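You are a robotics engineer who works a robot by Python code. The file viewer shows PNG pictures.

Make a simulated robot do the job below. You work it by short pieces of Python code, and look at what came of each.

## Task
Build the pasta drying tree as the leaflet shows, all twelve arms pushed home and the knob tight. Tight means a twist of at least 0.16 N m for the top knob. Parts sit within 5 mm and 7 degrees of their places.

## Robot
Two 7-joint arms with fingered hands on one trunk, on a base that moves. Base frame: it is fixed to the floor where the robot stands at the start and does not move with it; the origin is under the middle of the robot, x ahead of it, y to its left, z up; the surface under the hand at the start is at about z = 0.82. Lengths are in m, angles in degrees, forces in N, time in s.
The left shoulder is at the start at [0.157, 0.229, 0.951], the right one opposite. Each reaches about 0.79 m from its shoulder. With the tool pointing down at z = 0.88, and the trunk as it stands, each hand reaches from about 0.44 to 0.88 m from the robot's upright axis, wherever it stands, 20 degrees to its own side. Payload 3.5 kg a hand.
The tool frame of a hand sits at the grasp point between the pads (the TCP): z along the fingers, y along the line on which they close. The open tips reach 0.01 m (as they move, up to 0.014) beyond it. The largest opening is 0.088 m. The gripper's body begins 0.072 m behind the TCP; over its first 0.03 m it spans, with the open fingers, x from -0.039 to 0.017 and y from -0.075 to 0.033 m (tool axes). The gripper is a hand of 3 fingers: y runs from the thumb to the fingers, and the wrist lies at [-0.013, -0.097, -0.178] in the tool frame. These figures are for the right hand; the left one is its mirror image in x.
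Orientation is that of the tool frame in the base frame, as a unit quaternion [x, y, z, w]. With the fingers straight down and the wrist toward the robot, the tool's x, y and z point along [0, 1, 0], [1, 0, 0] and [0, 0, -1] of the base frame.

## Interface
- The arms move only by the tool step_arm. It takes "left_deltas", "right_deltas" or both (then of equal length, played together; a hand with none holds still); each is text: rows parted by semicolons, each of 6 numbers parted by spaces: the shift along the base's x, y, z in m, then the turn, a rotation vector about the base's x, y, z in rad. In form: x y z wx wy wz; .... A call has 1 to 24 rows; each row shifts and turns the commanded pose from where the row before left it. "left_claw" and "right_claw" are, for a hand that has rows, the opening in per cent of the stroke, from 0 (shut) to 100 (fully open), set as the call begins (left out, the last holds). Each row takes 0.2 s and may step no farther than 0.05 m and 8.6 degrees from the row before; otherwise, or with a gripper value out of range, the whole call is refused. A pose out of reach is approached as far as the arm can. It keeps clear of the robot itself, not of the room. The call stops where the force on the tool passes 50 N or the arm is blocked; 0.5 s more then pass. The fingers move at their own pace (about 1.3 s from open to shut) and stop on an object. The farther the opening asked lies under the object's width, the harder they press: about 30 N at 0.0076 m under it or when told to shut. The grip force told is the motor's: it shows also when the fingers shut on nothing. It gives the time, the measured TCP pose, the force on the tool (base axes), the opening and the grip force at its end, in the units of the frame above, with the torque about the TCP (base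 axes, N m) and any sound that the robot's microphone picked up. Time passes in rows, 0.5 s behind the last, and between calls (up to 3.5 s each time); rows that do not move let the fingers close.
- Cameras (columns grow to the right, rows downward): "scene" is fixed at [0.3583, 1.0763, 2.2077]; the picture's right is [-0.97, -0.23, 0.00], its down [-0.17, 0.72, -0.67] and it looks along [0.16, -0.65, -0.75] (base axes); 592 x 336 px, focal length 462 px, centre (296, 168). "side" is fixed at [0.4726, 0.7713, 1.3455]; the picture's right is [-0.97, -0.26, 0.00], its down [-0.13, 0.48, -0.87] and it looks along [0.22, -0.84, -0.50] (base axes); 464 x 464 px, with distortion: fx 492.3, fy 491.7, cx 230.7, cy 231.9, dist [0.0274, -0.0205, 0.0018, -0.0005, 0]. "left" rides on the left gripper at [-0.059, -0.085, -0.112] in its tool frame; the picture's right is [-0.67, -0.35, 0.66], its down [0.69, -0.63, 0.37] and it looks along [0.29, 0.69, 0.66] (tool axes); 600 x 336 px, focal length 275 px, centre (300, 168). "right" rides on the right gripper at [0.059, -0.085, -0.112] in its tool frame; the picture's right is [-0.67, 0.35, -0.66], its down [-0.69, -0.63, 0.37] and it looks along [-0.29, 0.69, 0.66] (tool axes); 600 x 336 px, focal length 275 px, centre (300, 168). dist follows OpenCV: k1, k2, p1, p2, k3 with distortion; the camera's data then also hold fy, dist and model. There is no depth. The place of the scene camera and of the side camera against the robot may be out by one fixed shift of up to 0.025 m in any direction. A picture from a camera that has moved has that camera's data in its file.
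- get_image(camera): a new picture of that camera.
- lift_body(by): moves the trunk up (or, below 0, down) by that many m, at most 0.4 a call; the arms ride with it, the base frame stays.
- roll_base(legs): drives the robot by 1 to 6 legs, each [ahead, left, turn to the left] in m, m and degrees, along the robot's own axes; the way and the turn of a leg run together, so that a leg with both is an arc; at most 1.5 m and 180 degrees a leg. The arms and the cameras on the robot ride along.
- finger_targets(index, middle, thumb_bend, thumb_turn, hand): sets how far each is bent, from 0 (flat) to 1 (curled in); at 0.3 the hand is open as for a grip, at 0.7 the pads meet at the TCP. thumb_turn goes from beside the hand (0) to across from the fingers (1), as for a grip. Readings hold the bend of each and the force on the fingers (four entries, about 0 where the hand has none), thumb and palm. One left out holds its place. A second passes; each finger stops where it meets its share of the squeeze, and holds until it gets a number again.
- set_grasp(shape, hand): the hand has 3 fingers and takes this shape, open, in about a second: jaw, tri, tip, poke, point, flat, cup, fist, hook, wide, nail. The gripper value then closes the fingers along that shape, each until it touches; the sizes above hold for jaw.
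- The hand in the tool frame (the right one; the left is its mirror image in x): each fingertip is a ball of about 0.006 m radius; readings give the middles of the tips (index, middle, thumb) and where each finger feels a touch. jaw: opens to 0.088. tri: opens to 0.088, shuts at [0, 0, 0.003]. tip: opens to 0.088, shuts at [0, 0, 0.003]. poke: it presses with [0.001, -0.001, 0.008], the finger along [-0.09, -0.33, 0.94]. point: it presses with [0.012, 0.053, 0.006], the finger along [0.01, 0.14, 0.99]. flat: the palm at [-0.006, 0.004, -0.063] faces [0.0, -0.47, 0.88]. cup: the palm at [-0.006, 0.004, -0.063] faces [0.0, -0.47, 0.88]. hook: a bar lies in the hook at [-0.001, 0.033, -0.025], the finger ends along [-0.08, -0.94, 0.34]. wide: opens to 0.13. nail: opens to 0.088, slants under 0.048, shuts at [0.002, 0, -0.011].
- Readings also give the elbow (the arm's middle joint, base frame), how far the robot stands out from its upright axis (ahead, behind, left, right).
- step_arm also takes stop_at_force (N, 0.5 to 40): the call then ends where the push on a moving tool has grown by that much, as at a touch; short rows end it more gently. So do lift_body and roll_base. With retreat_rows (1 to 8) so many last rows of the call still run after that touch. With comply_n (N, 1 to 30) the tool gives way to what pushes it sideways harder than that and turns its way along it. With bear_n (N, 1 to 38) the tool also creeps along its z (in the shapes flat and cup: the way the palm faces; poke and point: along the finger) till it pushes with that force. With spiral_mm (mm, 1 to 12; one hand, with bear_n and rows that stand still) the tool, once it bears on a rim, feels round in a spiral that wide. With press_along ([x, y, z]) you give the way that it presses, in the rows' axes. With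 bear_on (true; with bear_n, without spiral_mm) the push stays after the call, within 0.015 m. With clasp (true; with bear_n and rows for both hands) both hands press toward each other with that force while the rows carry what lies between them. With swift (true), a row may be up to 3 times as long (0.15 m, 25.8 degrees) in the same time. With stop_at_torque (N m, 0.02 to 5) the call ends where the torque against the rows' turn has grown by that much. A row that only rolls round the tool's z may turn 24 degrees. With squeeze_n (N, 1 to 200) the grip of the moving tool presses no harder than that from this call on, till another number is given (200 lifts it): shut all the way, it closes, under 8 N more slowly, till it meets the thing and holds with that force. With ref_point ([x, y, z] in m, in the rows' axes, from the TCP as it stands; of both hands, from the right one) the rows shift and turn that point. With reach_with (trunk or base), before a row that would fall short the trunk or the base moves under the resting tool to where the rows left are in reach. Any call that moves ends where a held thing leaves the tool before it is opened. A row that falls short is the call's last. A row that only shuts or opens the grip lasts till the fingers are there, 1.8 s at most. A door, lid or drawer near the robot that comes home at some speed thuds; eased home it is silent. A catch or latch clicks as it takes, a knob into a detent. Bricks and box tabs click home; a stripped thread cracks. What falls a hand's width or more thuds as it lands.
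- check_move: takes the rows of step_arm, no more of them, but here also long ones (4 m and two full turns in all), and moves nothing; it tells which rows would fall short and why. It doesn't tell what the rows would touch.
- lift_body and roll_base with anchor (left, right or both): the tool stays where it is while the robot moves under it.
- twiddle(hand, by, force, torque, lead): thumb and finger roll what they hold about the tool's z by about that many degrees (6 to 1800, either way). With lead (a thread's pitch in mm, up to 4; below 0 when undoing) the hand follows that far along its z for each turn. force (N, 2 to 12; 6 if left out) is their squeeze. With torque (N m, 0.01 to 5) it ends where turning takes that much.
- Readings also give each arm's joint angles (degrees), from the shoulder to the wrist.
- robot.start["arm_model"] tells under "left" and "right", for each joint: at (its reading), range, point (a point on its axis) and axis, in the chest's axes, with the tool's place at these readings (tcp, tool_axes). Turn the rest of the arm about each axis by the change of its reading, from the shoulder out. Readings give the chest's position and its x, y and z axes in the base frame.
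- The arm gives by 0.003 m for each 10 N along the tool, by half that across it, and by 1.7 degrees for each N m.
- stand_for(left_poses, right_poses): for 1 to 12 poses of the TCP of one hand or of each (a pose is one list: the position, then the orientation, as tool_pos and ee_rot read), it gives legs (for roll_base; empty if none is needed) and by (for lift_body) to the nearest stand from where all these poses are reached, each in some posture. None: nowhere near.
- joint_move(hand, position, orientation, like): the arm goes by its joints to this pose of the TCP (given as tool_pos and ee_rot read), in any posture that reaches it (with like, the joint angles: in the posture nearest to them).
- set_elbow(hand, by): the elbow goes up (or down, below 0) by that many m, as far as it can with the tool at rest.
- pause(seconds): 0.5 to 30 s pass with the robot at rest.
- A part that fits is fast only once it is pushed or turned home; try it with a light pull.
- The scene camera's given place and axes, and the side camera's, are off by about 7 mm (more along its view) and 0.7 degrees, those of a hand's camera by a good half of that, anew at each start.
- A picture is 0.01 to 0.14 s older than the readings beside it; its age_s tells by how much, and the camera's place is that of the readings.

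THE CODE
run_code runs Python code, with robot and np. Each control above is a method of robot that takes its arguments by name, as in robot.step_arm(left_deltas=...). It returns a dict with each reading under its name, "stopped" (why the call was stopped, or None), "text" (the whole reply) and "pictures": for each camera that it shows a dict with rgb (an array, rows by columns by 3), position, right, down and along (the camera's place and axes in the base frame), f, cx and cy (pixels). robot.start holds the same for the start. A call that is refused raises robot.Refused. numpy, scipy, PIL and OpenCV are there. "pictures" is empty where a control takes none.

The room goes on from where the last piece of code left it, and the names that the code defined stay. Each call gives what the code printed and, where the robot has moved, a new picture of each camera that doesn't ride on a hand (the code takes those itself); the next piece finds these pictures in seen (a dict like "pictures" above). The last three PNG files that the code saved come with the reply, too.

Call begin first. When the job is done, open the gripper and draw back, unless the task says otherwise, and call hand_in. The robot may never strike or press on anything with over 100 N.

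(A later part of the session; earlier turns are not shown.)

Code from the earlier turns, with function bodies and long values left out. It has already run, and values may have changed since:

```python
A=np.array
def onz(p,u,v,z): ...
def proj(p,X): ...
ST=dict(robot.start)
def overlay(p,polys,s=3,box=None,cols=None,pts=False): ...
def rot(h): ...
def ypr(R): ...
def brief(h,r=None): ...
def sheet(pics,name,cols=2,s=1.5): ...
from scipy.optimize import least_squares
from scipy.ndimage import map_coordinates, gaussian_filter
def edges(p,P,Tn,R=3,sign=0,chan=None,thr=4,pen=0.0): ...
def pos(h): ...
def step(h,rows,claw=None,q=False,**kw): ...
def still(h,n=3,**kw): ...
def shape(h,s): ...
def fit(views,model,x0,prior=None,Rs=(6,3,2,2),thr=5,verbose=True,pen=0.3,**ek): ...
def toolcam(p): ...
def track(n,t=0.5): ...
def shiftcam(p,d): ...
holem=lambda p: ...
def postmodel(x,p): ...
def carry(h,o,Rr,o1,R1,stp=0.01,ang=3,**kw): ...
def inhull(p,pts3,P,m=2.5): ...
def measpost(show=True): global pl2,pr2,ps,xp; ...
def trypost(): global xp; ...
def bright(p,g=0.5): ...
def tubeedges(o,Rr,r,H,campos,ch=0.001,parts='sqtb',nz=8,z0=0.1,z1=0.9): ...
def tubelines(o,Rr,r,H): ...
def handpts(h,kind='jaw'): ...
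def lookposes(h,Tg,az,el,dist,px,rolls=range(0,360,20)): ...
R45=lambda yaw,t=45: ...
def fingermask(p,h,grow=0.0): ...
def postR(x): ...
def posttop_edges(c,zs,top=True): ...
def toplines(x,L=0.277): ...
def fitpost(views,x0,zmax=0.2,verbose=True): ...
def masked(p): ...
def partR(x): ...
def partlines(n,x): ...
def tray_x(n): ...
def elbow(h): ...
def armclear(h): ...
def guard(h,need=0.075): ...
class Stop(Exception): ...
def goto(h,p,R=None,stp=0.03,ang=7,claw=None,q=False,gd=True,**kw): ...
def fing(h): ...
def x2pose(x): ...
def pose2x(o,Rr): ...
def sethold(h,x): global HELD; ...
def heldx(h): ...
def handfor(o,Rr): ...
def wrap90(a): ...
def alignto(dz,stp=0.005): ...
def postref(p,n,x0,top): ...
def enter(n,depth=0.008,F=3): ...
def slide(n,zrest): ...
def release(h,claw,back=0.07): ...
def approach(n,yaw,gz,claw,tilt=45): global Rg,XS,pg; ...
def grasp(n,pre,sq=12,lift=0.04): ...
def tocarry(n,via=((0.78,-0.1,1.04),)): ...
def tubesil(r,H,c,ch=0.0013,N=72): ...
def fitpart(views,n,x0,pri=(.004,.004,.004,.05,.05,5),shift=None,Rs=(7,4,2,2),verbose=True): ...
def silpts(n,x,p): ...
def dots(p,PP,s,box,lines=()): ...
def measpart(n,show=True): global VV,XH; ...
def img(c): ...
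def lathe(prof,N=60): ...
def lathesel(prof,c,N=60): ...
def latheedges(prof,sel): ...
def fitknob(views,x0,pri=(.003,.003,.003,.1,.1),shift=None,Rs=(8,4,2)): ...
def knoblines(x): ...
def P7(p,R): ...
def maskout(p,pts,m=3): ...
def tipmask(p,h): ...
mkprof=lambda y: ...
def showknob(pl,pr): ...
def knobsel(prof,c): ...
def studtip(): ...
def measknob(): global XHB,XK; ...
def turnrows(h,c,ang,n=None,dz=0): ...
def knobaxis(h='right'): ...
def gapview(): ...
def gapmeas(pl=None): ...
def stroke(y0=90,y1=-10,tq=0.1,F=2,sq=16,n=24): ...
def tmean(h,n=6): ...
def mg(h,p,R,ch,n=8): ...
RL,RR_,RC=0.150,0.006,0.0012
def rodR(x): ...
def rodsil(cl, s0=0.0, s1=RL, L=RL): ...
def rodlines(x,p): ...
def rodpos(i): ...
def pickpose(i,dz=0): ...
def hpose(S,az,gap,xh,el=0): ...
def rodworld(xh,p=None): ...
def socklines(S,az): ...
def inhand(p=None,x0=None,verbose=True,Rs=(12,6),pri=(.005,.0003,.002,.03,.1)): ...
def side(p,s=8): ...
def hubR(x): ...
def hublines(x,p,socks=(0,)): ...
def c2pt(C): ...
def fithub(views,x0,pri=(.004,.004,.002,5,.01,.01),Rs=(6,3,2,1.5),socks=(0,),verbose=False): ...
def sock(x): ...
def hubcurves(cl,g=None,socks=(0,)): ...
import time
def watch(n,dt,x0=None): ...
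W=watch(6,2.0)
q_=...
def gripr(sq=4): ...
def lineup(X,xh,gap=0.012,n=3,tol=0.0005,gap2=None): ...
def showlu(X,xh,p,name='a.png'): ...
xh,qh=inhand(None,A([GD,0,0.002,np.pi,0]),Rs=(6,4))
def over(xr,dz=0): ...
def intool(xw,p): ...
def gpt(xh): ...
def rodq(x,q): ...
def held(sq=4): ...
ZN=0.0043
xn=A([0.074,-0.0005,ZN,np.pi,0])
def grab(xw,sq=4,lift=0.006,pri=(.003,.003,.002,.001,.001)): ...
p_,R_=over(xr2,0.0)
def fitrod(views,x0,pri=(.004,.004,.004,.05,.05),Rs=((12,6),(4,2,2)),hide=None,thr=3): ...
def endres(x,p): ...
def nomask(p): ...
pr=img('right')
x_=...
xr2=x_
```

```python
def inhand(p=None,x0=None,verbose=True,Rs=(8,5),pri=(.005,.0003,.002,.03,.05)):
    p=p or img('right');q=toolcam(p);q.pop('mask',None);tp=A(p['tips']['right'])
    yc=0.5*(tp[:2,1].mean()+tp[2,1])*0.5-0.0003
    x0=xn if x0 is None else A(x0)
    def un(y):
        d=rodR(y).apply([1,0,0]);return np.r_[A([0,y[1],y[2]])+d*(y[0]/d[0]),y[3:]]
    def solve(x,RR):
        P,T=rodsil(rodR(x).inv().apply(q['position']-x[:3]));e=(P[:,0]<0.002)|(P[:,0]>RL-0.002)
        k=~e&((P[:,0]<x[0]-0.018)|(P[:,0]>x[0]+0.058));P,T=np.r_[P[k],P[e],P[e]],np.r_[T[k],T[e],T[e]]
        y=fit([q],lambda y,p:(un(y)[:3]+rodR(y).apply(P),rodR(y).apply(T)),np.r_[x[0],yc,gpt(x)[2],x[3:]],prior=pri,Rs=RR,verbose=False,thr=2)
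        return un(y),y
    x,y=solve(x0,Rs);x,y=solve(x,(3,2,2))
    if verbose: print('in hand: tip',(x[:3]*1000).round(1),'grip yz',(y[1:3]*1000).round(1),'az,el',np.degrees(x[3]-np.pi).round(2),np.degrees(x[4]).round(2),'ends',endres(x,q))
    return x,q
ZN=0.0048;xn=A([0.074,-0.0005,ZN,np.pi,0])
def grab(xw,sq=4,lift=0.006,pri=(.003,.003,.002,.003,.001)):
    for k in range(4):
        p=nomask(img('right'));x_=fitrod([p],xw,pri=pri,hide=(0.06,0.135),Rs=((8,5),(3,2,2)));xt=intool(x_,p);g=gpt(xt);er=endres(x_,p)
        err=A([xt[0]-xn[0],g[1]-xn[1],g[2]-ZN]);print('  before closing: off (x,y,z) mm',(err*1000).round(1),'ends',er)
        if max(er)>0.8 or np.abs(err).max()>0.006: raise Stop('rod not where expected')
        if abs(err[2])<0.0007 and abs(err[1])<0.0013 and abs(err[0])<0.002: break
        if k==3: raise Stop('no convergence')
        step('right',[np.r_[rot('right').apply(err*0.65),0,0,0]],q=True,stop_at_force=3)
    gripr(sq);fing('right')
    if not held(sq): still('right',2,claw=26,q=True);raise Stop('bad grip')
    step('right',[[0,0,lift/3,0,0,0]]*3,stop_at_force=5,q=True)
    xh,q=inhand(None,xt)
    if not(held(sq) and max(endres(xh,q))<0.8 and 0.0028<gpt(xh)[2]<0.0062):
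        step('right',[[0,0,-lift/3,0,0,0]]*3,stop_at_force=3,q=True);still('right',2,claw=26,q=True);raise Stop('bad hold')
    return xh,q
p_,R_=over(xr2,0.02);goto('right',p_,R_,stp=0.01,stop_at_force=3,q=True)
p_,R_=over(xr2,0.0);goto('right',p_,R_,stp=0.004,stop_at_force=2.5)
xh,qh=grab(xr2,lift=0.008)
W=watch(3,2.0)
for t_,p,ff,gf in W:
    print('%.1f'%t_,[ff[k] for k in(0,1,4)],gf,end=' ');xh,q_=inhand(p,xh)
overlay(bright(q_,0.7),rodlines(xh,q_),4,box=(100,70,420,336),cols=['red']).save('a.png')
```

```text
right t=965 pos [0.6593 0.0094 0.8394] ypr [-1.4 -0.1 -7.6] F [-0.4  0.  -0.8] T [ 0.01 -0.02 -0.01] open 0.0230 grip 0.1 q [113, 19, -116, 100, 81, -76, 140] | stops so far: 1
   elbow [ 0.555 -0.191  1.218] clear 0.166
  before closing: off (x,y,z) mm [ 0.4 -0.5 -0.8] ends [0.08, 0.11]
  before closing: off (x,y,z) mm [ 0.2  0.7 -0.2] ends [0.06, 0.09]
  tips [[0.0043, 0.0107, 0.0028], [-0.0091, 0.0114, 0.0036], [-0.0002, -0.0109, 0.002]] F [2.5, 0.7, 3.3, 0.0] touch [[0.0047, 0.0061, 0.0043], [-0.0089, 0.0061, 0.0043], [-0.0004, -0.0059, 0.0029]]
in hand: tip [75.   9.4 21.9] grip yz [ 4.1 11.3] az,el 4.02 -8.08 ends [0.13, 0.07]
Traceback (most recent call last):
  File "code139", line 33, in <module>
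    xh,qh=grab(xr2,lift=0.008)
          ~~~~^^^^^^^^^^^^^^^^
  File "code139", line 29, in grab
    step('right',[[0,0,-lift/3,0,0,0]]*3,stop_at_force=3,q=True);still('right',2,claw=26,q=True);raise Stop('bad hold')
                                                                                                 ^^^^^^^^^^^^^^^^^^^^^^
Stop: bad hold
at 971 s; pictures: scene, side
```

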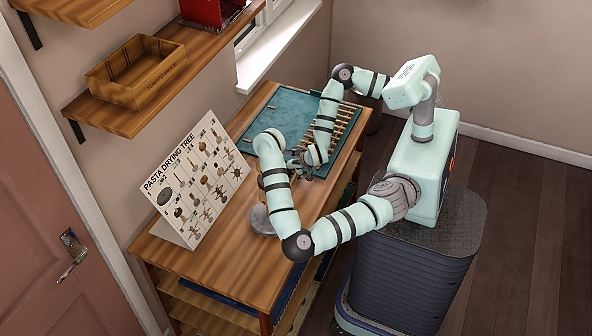

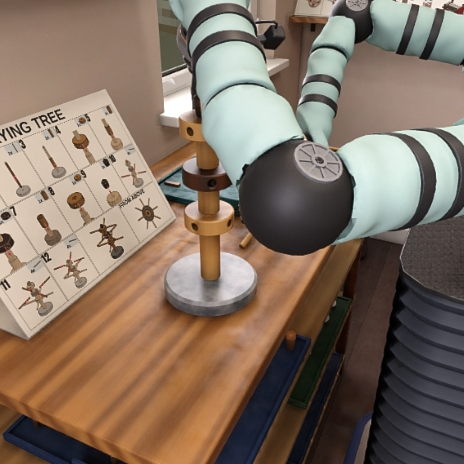

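```python
LOG={}
def inhand(p=None,x0=None,verbose=True,Rs=(5,3),yc=None):
    p=p or img('right');LOG['ih']=p;q=toolcam(p);q.pop('mask',None);tp=A(p['tips']['right'])
    if yc is None: yc=0.5*(tp[:2,1].mean()+tp[2,1])*0.6-0.0001
    x0=xn if x0 is None else A(x0)
    def un(y):
        x=np.r_[0,0,0,y[2:]];d=rodR(x).apply([1,0,0]);x[:3]=A([0,yc,y[1]])+d*(y[0]/d[0]);return x
    def solve(x,RR,butt):
        P,T=rodsil(rodR(x).inv().apply(q['position']-x[:3]));e=(P[:,0]<0.002)|((P[:,0]>RL-0.002)&butt)
        k=(P[:,0]>0.002)&(P[:,0]<RL-0.002)&((P[:,0]<x[0]-0.018)|((P[:,0]>x[0]+0.058)&butt));P,T=np.r_[P[k],P[e],P[e]],np.r_[T[k],T[e],T[e]]
        y=fit([q],lambda y,p:(un(y)[:3]+rodR(un(y)).apply(P),rodR(un(y)).apply(T)),np.r_[x[0],gpt(x)[2],x[3:]],prior=(.003,.002,.02,.02 if butt else .0005),Rs=RR,verbose=False,thr=2)
        return un(y)
    x=solve(x0,Rs,False);x=solve(x,Rs,True);x=solve(x,(2,2),True)
    if verbose: print('in hand: tip',(x[:3]*1000).round(1),'grip yz',(gpt(x)[1:3]*1000).round(1),'az,el',np.degrees(x[3]-np.pi).round(2),np.degrees(x[4]).round(2),'ends',endres(x,q))
    LOG['xh']=x;return x,q
def showih(name='a.png'):
    q=toolcam(LOG['ih']);overlay(bright(q,0.7),rodlines(LOG['xh'],q),4,box=(100,70,420,336),cols=['red']).save(name)
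pr=nomask(img('right'))
xr2=fitrod([pr],xr2,pri=(.004,.004,.00005,.03,.0005),hide=(0.06,0.135),Rs=((14,8),(6,4),(3,2,2)));print(xr2[:3],np.degrees(xr2[3:]),endres(xr2,pr))
overlay(bright(pr,0.7),rodlines(xr2,pr),4,box=(100,70,420,336),cols=['red']).save('b.png')
p_,R_=over(xr2,0.0);print(p_-pos('right'),ypr(R_))
assert np.linalg.norm(p_-pos('right'))<0.005
goto('right',p_,R_,stp=0.004,ang=2,stop_at_force=2.5,q=True)
try:
    xh,qh=grab(xr2,lift=0.008)
    for t_,p,ff,gf in watch(3,2.0):
        print('%.1f'%t_,[ff[k] for k in(0,1,4)],gf,end=' ');xh,q_=inhand(p,xh)
finally:
    if 'ih' in LOG: showih()
```

```text
[0.6618 0.0823 0.8255] [-91.1795   7.8103] [0.06, 0.05]
[ 0.0024 -0.0002 -0.0002] [-1.2  0.  -7.8]
  before closing: off (x,y,z) mm [0.4 0.4 0.5] ends [0.05, 0.09]
  tips [[0.0053, 0.008, 0.0047], [-0.0104, 0.0088, 0.0033], [0.0002, -0.0123, 0.0031]] F [4.6, 0.6, 5.3, 0.1] touch [[0.005, 0.0033, 0.0052], [-0.0096, 0.0042, 0.0035], [0.0, -0.0075, 0.0034]]
in hand: tip [73.5 -4.4  5.7] grip yz [-1.1  5.4] az,el -2.56 -0.21 ends [0.09, 2.05]
Traceback (most recent call last):
  File "code140", line 25, in <module>
    xh,qh=grab(xr2,lift=0.008)
          ~~~~^^^^^^^^^^^^^^^^
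  File "code139", line 29, in grab
    step('right',[[0,0,-lift/3,0,0,0]]*3,stop_at_force=3,q=True);still('right',2,claw=26,q=True);raise Stop('bad hold')
                                                                                                 ^^^^^^^^^^^^^^^^^^^^^^
Stop: bad hold
at 977 s; pictures: scene, side, b.png, a.png
```

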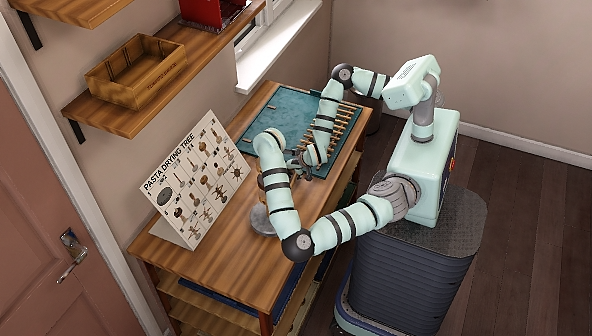

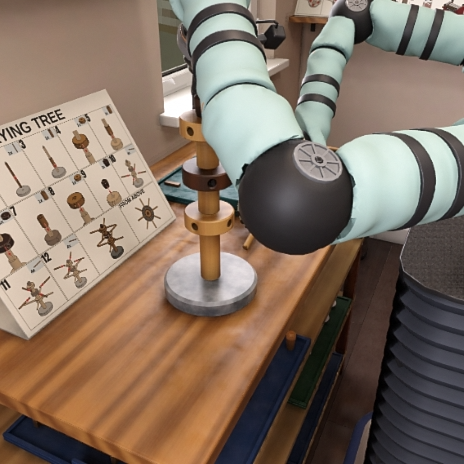

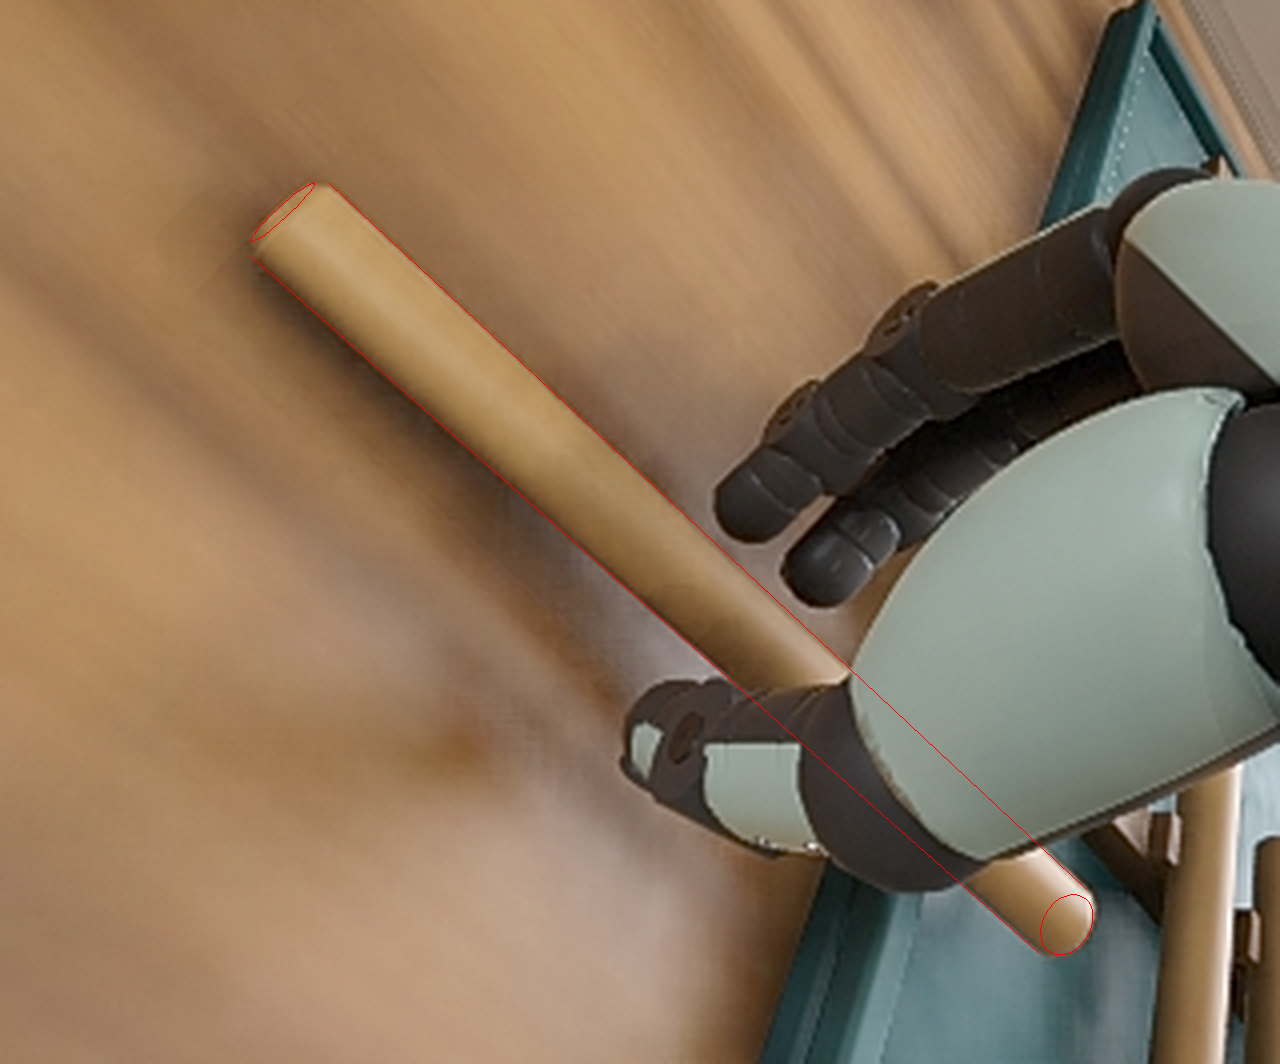

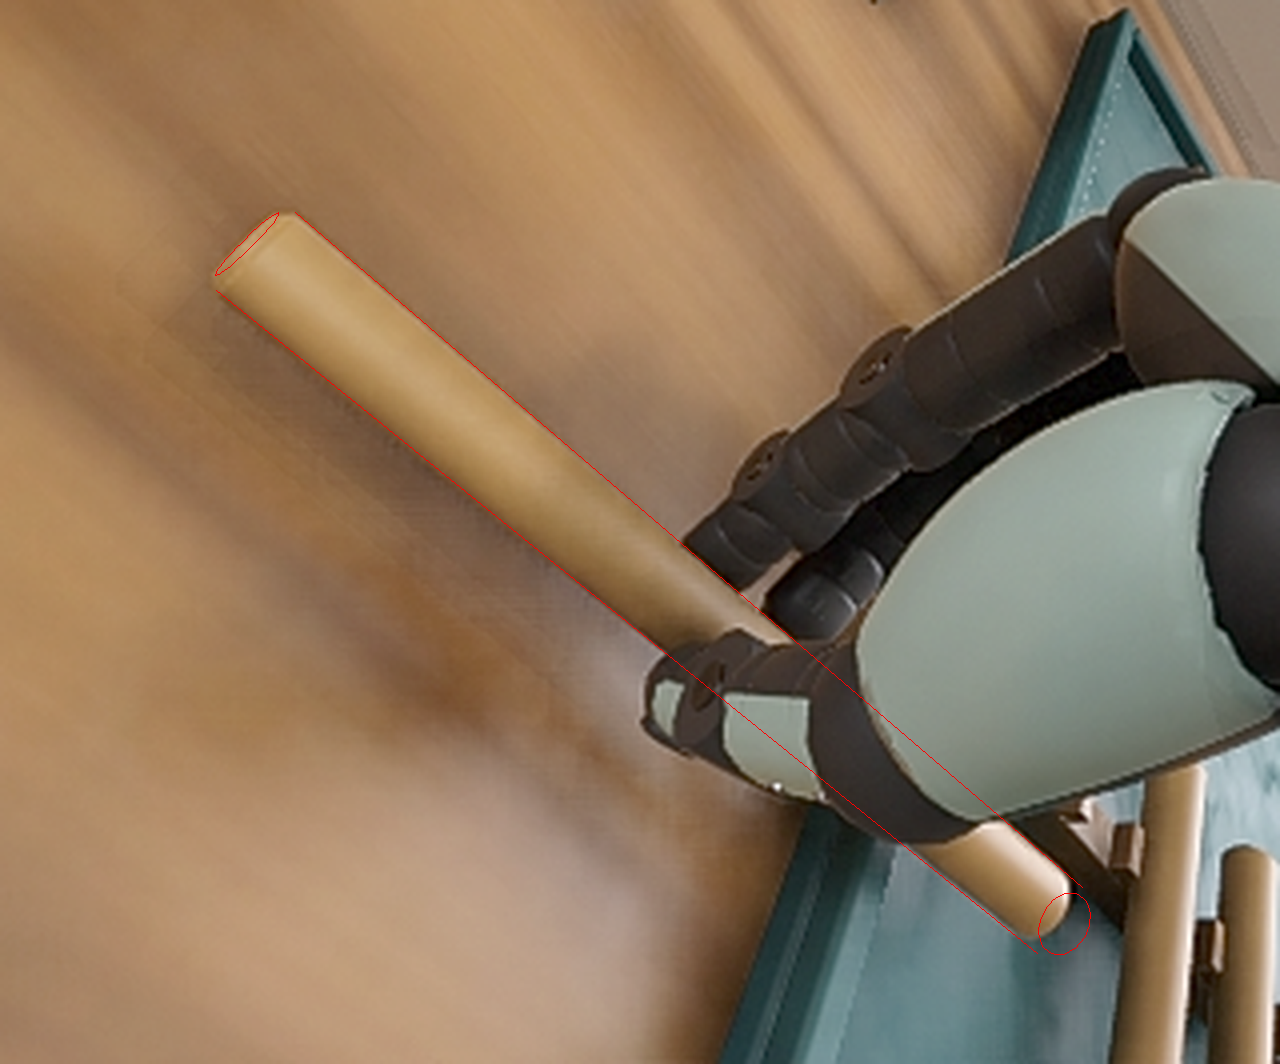

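```python
def buttscan(q,x,lo=-0.016,hi=0.014):
    """slide the rear-end arc along the rod's axis; return the shift where the rod's colour ends"""
    P,T=rodsil(rodR(x).inv().apply(q['position']-x[:3]));P=P[P[:,0]>RL-0.002];R_=rodR(x)
    I=q['rgb'].astype(float);ss=np.arange(lo-0.002,hi+0.002,0.00025);C=[]
    for s_ in ss:
        uv=proj(q,x[:3]+R_.apply(P+[s_,0,0]))-0.5
        C.append([map_coordinates(I[...,k],[uv[:,1],uv[:,0]],order=1,mode='nearest') for k in range(3)])
    C=A(C) # s,3,pts
    lab=np.stack([0.5*C.mean(1),C[:,0]-C[:,2],2*(C[:,1]-0.5*(C[:,0]+C[:,2]))],1)
    g=np.linalg.norm(gaussian_filter(lab,(2.5,0,0),order=(1,0,0),mode='nearest'),axis=1)
    warm=np.r_[np.zeros((6,C.shape[2])),((C[:,0]-C[:,2])/(C.mean(1)+10))[:-6]].clip(0,0.4)/0.4
    sc=np.sort(g*warm,axis=1)[:,:7].mean(1);sc[:8]=0;sc[-8:]=0
    k=np.argmax(sc);return ss[k],sc[k],(ss,sc)
def inhand(p=None,x0=None,verbose=True,Rs=(8,4),yc=None):
    p=p or img('right');LOG['ih']=p;q=toolcam(p);q.pop('mask',None);tp=A(p['tips']['right'])
    if yc is None: yc=0.5*(tp[:2,1].mean()+tp[2,1])*0.6-0.0001
    x0=xn if x0 is None else A(x0)
    def un(y):
        x=np.r_[0,0,0,y[2:]];d=rodR(x).apply([1,0,0]);x[:3]=A([0,yc,y[1]])+d*(y[0]/d[0]);return x
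    def solve(x,RR,butt):
        P,T=rodsil(rodR(x).inv().apply(q['position']-x[:3]));e=(P[:,0]<0.002)|((P[:,0]>RL-0.002)&butt)
        k=(P[:,0]>0.002)&(P[:,0]<RL-0.002)&((P[:,0]<x[0]-0.018)|((P[:,0]>x[0]+0.058)&butt));P,T=np.r_[P[k],P[e],P[e]],np.r_[T[k],T[e],T[e]]
        y=fit([q],lambda y,p:(un(y)[:3]+rodR(un(y)).apply(P),rodR(un(y)).apply(T)),np.r_[x[0],gpt(x)[2],x[3:]],prior=(.003,.002,.02,.02 if butt else .0005),Rs=RR,verbose=False,thr=2)
        return un(y)
    x=solve(x0,Rs,False);x=solve(x,(2,2),False)
    s_,sc,_=buttscan(q,x);d=rodR(x).apply([1,0,0]);tgt=proj(q,[x[:3],x[:3]+d*(RL+s_)])
    def f(y): xx=un(y);return (proj(q,[xx[:3],xx[:3]+rodR(xx).apply([RL,0,0])])-tgt).ravel()
    x=un(least_squares(f,np.r_[x[0],gpt(x)[2],x[3:]],x_scale=[1e-3,1e-3,1e-2,1e-2]).x)
    x=solve(x,(2,1.5),True)
    if verbose: print('in hand: tip',(x[:3]*1000).round(1),'grip yz',(gpt(x)[1:3]*1000).round(1),'az,el',np.degrees(x[3]-np.pi).round(2),np.degrees(x[4]).round(2),'ends',endres(x,q),'scan %.1f mm, %.1f'%(s_*1000,sc))
    LOG['xh']=x;return x,q
pk=LOG['ih']
for p in [w_[1] for w_ in W[:2]]+[pk]: inhand(p,xn)
showih()
```

```text
in hand: tip [74.6 -0.6  1.6] grip yz [-0.9  4.4] az,el 0.19 2.12 ends [0.14, 0.21] scan -2.7 mm, 11.0
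in hand: tip [74.8  0.2  1.4] grip yz [-1.1  4.3] az,el 1.02 2.2 ends [0.1, 0.17] scan -2.5 mm, 10.1
in hand: tip [73.  -7.5  1. ] grip yz [-1.1  5.5] az,el -5.01 3.54 ends [0.03, 0.06] scan -5.0 mm, 7.1
at 977 s; pictures: a.png
```

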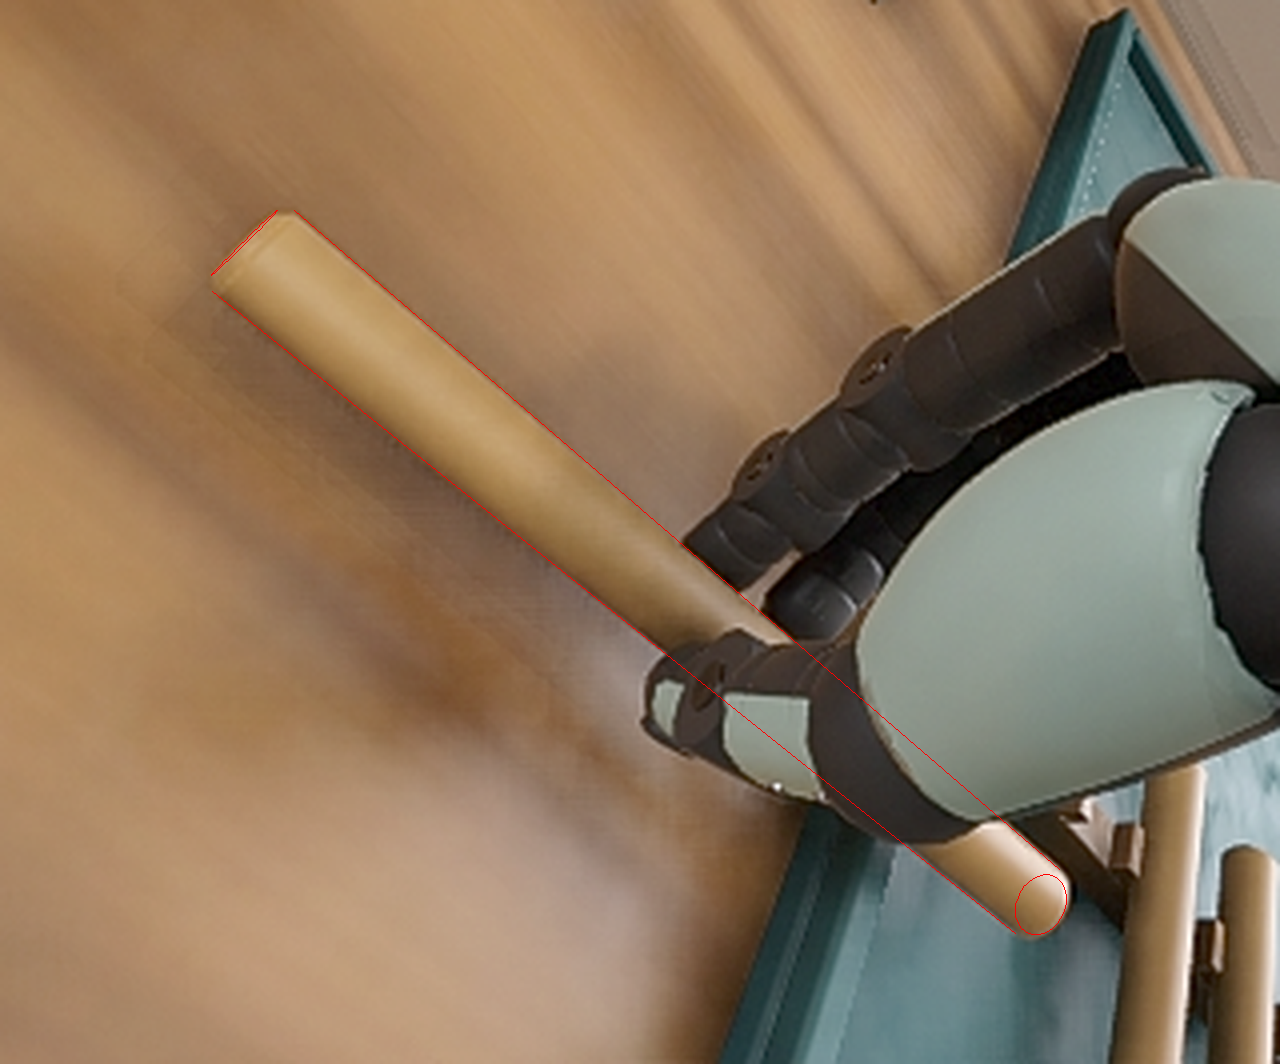

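```python
still('right',2,claw=36,q=True)
goto('right',pos('right')+[0,0,0.04],stp=0.008,stop_at_force=3,q=True)
shape('right','tri');still('right',3,claw=26,q=True);fing('right')
pr=nomask(img('right'))
xr2=fitrod([pr],xr2,pri=(.004,.004,.00005,.03,.0005),Rs=((14,8),(6,4),(3,2,2)));print(xr2[:3],np.degrees(xr2[3:]),endres(xr2,pr))
overlay(bright(pr,0.7),rodlines(xr2,pr),4,box=(100,70,420,336),cols=['red']).save('b.png')
```

```text
tips [[0.0075, 0.0181, 0.0035], [-0.0076, 0.0184, 0.0027], [0.0001, -0.019, 0.0032]] F [0.1, 0.0, 0.1, 0.0] touch [[0.0051, 0.0036, 0.0049], [-0.0102, 0.0042, 0.0039], [-0.0001, -0.008, 0.0035]]
[0.6537 0.0818 0.8251] [-85.5619   7.7412] [0.06, 0.07]
at 983 s; pictures: scene, side, b.png
```

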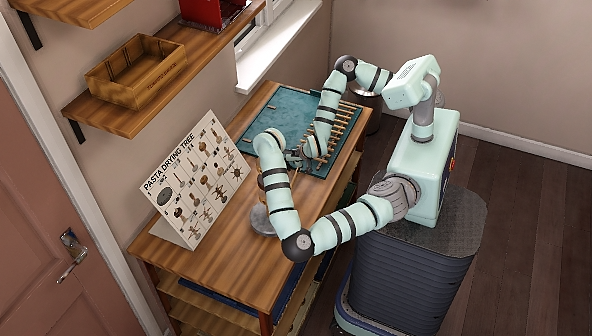

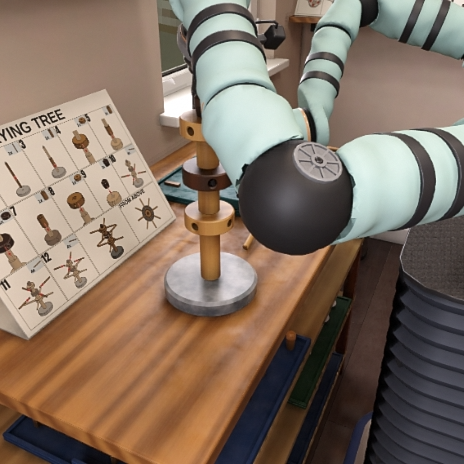

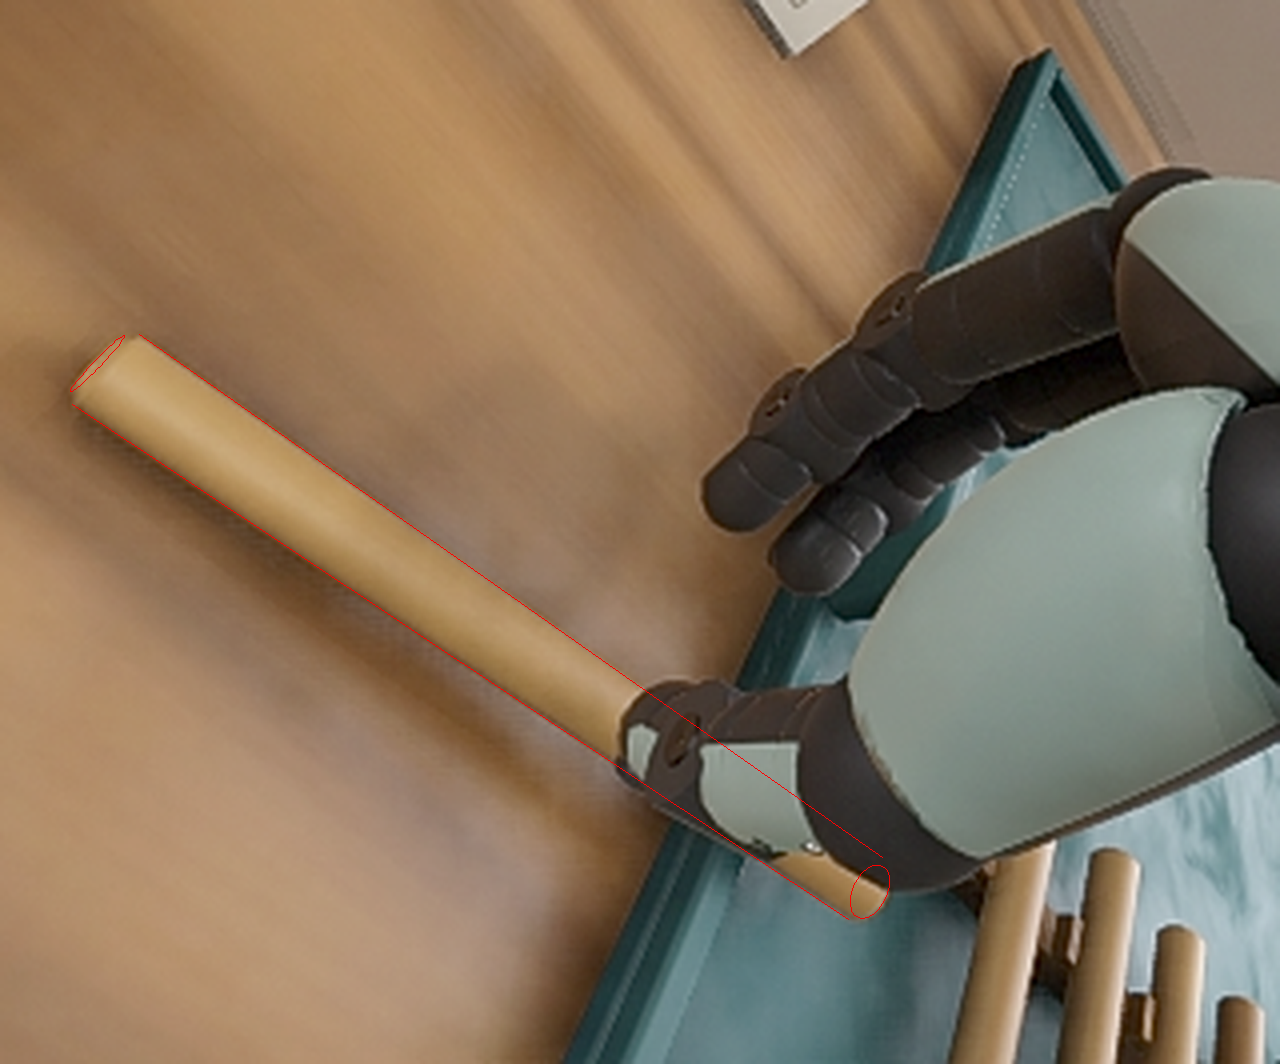

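```python
ZN=0.0044;xn=A([0.075,-0.0005,ZN,np.pi,0])
p_,R_=over(xr2,0.02);goto('right',p_,R_,stp=0.01,stop_at_force=3,q=True)
p_,R_=over(xr2,0.0);goto('right',p_,R_,stp=0.004,stop_at_force=2.5,q=True)
try:
    xh,qh=grab(xr2,sq=5,lift=0.008)
    for t_,p,ff,gf in watch(5,2.0):
        print('%.1f'%t_,[ff[k] for k in(0,1,4)],gf,end=' ');xh,q_=inhand(p,xh,yc=gpt(xh)[1])
    fing('right')
finally:
    showih()
```

```text
before closing: off (x,y,z) mm [-0.5  0.6 -0.3] ends [0.09, 0.16]
  tips [[0.0078, 0.0078, 0.0043], [-0.0073, 0.0089, 0.0045], [-0.0005, -0.0125, 0.0025]] F [3.5, 2.3, 5.7, 0.1] touch [[0.0082, 0.0029, 0.0044], [-0.0068, 0.0053, 0.003], [0.0002, -0.0075, 0.0032]]
in hand: tip [77.1 12.6 35.9] grip yz [-1.5  6.2] az,el 10.39 -20.76 ends [0.18, 1.1] scan 13.8 mm, 1.2
Traceback (most recent call last):
  File "code143", line 5, in <module>
    xh,qh=grab(xr2,sq=5,lift=0.008)
          ~~~~^^^^^^^^^^^^^^^^^^^^^
  File "code139", line 29, in grab
    step('right',[[0,0,-lift/3,0,0,0]]*3,stop_at_force=3,q=True);still('right',2,claw=26,q=True);raise Stop('bad hold')
                                                                                                 ^^^^^^^^^^^^^^^^^^^^^^
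Stop: bad hold
at 991 s; pictures: scene, side, a.png
```

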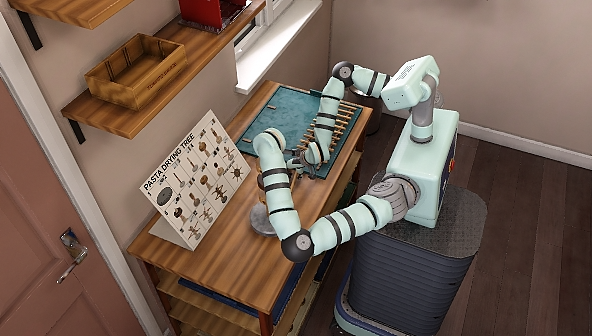

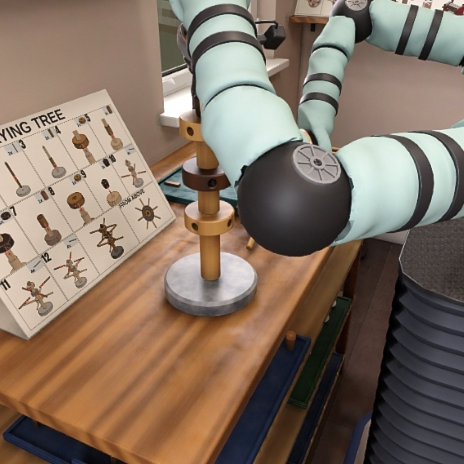

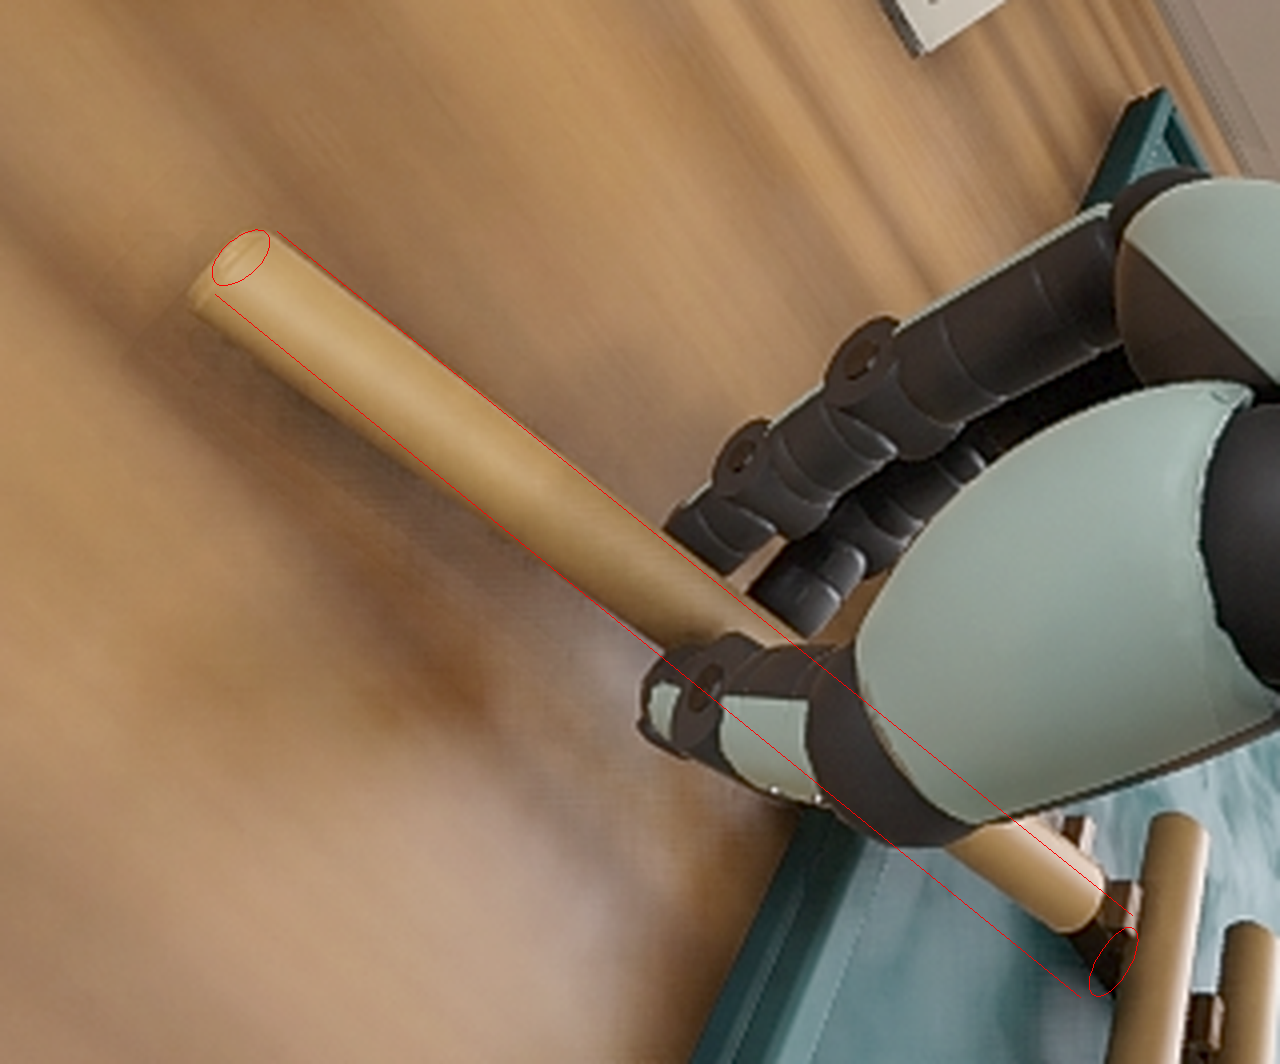

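```python
def labimg(p):
    I=gaussian_filter(p['rgb'].astype(float),(0.7,0.7,0));m=I.mean(2)+15
    return np.stack([60*np.log(m),100*(I[...,0]-I[...,2])/m,300*(I[...,1]-0.5*(I[...,0]+I[...,2]))/m],2)
def samp(L,uv): return np.stack([map_coordinates(L[...,k],[uv[...,1]-0.5,uv[...,0]-0.5],order=1,mode='nearest') for k in range(3)],-1)
def mkx(xt,yc,z,az,el):
    x=A([0,0,0,az,el],float);d=rodR(x).apply([1,0,0]);x[:3]=A([0,yc,z])+d*(xt/d[0]);return x
def sidescore(q,L,x):
    R_=rodR(x);cl=R_.inv().apply(q['position']-x[:3]);a0=np.arctan2(cl[2],cl[1]);da=np.arccos(RR_/np.hypot(cl[1],cl[2]))
    ss=np.r_[np.linspace(0.008,0.056,13),0.135,0.139];out=[]
    for a in(a0+da,a0-da):
        P=lambda r:x[:3]+R_.apply(np.c_[ss,np.full(15,r*np.cos(a)),np.full(15,r*np.sin(a))])
        out.append(np.linalg.norm((samp(L,proj(q,P(RR_-0.0006)))-samp(L,proj(q,P(RR_+0.0006)))),axis=1).clip(0,15).mean())
    return np.sqrt(out[0]*out[1])
def endscan(q,L,x,butt,lo,hi):
    P,T=rodsil(rodR(x).inv().apply(q['position']-x[:3]));P=P[P[:,0]>RL-0.002] if butt else P[P[:,0]<0.002];R_=rodR(x);sg=1 if butt else -1
    ss=np.arange(lo-0.004,hi+0.002,0.00025);C=A([samp(L,proj(q,x[:3]+R_.apply(P+[sg*s_,0,0]))) for s_ in ss])
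    g=np.linalg.norm(gaussian_filter(C,(2,0,0),order=(1,0,0),mode='nearest'),axis=2)
    sc=np.sort(g,axis=1)[:,:7].mean(1);sc[:16]=0;sc[-8:]=0
    pk_=[i for i in range(1,len(sc)-1) if sc[i]>=sc[i-1] and sc[i]>=sc[i+1] and sc[i]>0.55*sc.max()]
    k=pk_[0] if butt else int(np.argmax(sc));return sg*ss[k],sc[k]
def inhand(p=None,x0=None,verbose=True,yc=None,wide=True,butt=True):
    p=p or img('right');LOG['ih']=p;q=toolcam(p);q.pop('mask',None);tp=A(p['tips']['right']);L=labimg(q)
    if yc is None: yc=0.5*(tp[:2,1].mean()+tp[2,1])*0.6+0.0002
    x0=xn if x0 is None else A(x0);z0=gpt(x0)[2]
    ga,gz=(np.arange(-9,9.1,0.5),np.arange(-4,4.1,0.6)) if wide else (np.arange(-3,3.1,0.5),np.arange(-1.2,1.3,0.6))
    c=[(sidescore(q,L,mkx(x0[0],yc,z0+dz/1000,x0[3]+np.radians(a),x0[4])),dz,a) for a in ga for dz in gz];sc0,dz,a=max(c)
    un=lambda y:mkx(y[0],yc,*y[1:])
    par=lambda x:np.r_[x[0],gpt(x)[2],x[3:]]
    x=un([x0[0],z0+dz/1000,x0[3]+np.radians(a),x0[4]])
    def solve(x,RR,tip,bt):
        P,T=rodsil(rodR(x).inv().apply(q['position']-x[:3]));e=((P[:,0]<0.002)&tip)|((P[:,0]>RL-0.002)&bt)
        k=(P[:,0]>0.002)&(P[:,0]<RL-0.006)&((P[:,0]<x[0]-0.018)|(P[:,0]>x[0]+0.058));P,T=np.r_[P[k],P[e],P[e]],np.r_[T[k],T[e],T[e]]
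        return un(fit([q],lambda y,p:(un(y)[:3]+rodR(un(y)).apply(P),rodR(un(y)).apply(T)),par(x),prior=(.003 if tip else 1e-5,.002,.02,.02 if bt else 1e-4),Rs=RR,verbose=False,thr=2))
    x=solve(x,(2,2),False,False)
    s1,c1=endscan(q,L,x,False,-0.005,0.005);s2,c2=endscan(q,L,x,True,-0.011,0.011) if butt else (0,0)
    d=rodR(x).apply([1,0,0]);tgt=proj(q,[x[:3]+d*s1,x[:3]+d*(RL+s2)])
    if butt:
        f=lambda y:(proj(q,[un(y)[:3],un(y)[:3]+rodR(un(y)).apply([RL,0,0])])-tgt).ravel()
        x=un(least_squares(f,par(x),x_scale=[1e-3,1e-3,1e-2,1e-2]).x)
    else: x[:3]+=d*s1
    x=solve(x,(2,1.5),True,butt)
    if verbose: print('in hand: tip',(x[:3]*1000).round(1),'grip yz',(gpt(x)[1:3]*1000).round(1),'az,el',np.degrees(x[3]-np.pi).round(2),np.degrees(x[4]).round(2),'ends',endres(x,q),'scores %.1f %.1f %.1f'%(sc0,c1,c2))
    LOG['xh']=x;return x,q
pk2=LOG['ih'];ims=[];t0=time.time()
for p in [W[0][1],W[3][1],pk,pk2]:
    x_,q_=inhand(p,xn);ims.append(overlay(bright(q_,0.7),rodlines(x_,q_),3,box=(120,90,420,336),cols=['red']))
print(time.time()-t0);sheet(ims,'a.png',2,1)
brief('left');fing('left');print(ST['trunk travel left (down, up)'])
```

```text
in hand: tip [74.8  0.1  2.6] grip yz [-0.6  4.8] az,el 0.48 1.7 ends [0.15, 0.21] scores 15.0 4.4 12.3
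in hand: tip [74.9  0.9  2.4] grip yz [-0.8  4.7] az,el 1.36 1.79 ends [0.14, 0.16] scores 15.0 4.5 11.6
in hand: tip [73.2 -6.9  1.9] grip yz [-0.8  6. ] az,el -4.76 3.18 ends [0.02, 0.06] scores 15.0 5.6 10.2
in hand: tip [73.9 -8.   6.6] grip yz [-1.2  4.7] az,el -5.24 -1.46 ends [0.04, 0.26] scores 15.0 4.0 9.1
2.4377124309539795
left t=991 pos [0.6538 0.2161 1.1147] ypr [-50.9   0.   -0.1] F [-0.  -0.4  1.7] T [0.01 0.   0.03] open 0.0796 grip 16.2 q [70, 76, -27, 111, -108, 96, 153]
  tips [[-0.0046, 0.0387, 0.0043], [0.0092, 0.0397, 0.0041], [-0.0005, -0.0478, 0.0022]] F [10.8, 6.3, 17.2, 0.0] touch [[-0.0044, 0.0357, 0.0039], [0.0092, 0.036, 0.0044], [-0.0011, -0.0416, -0.01]]
[-0.217, 0.238]
at 991 s; pictures: a.png
```

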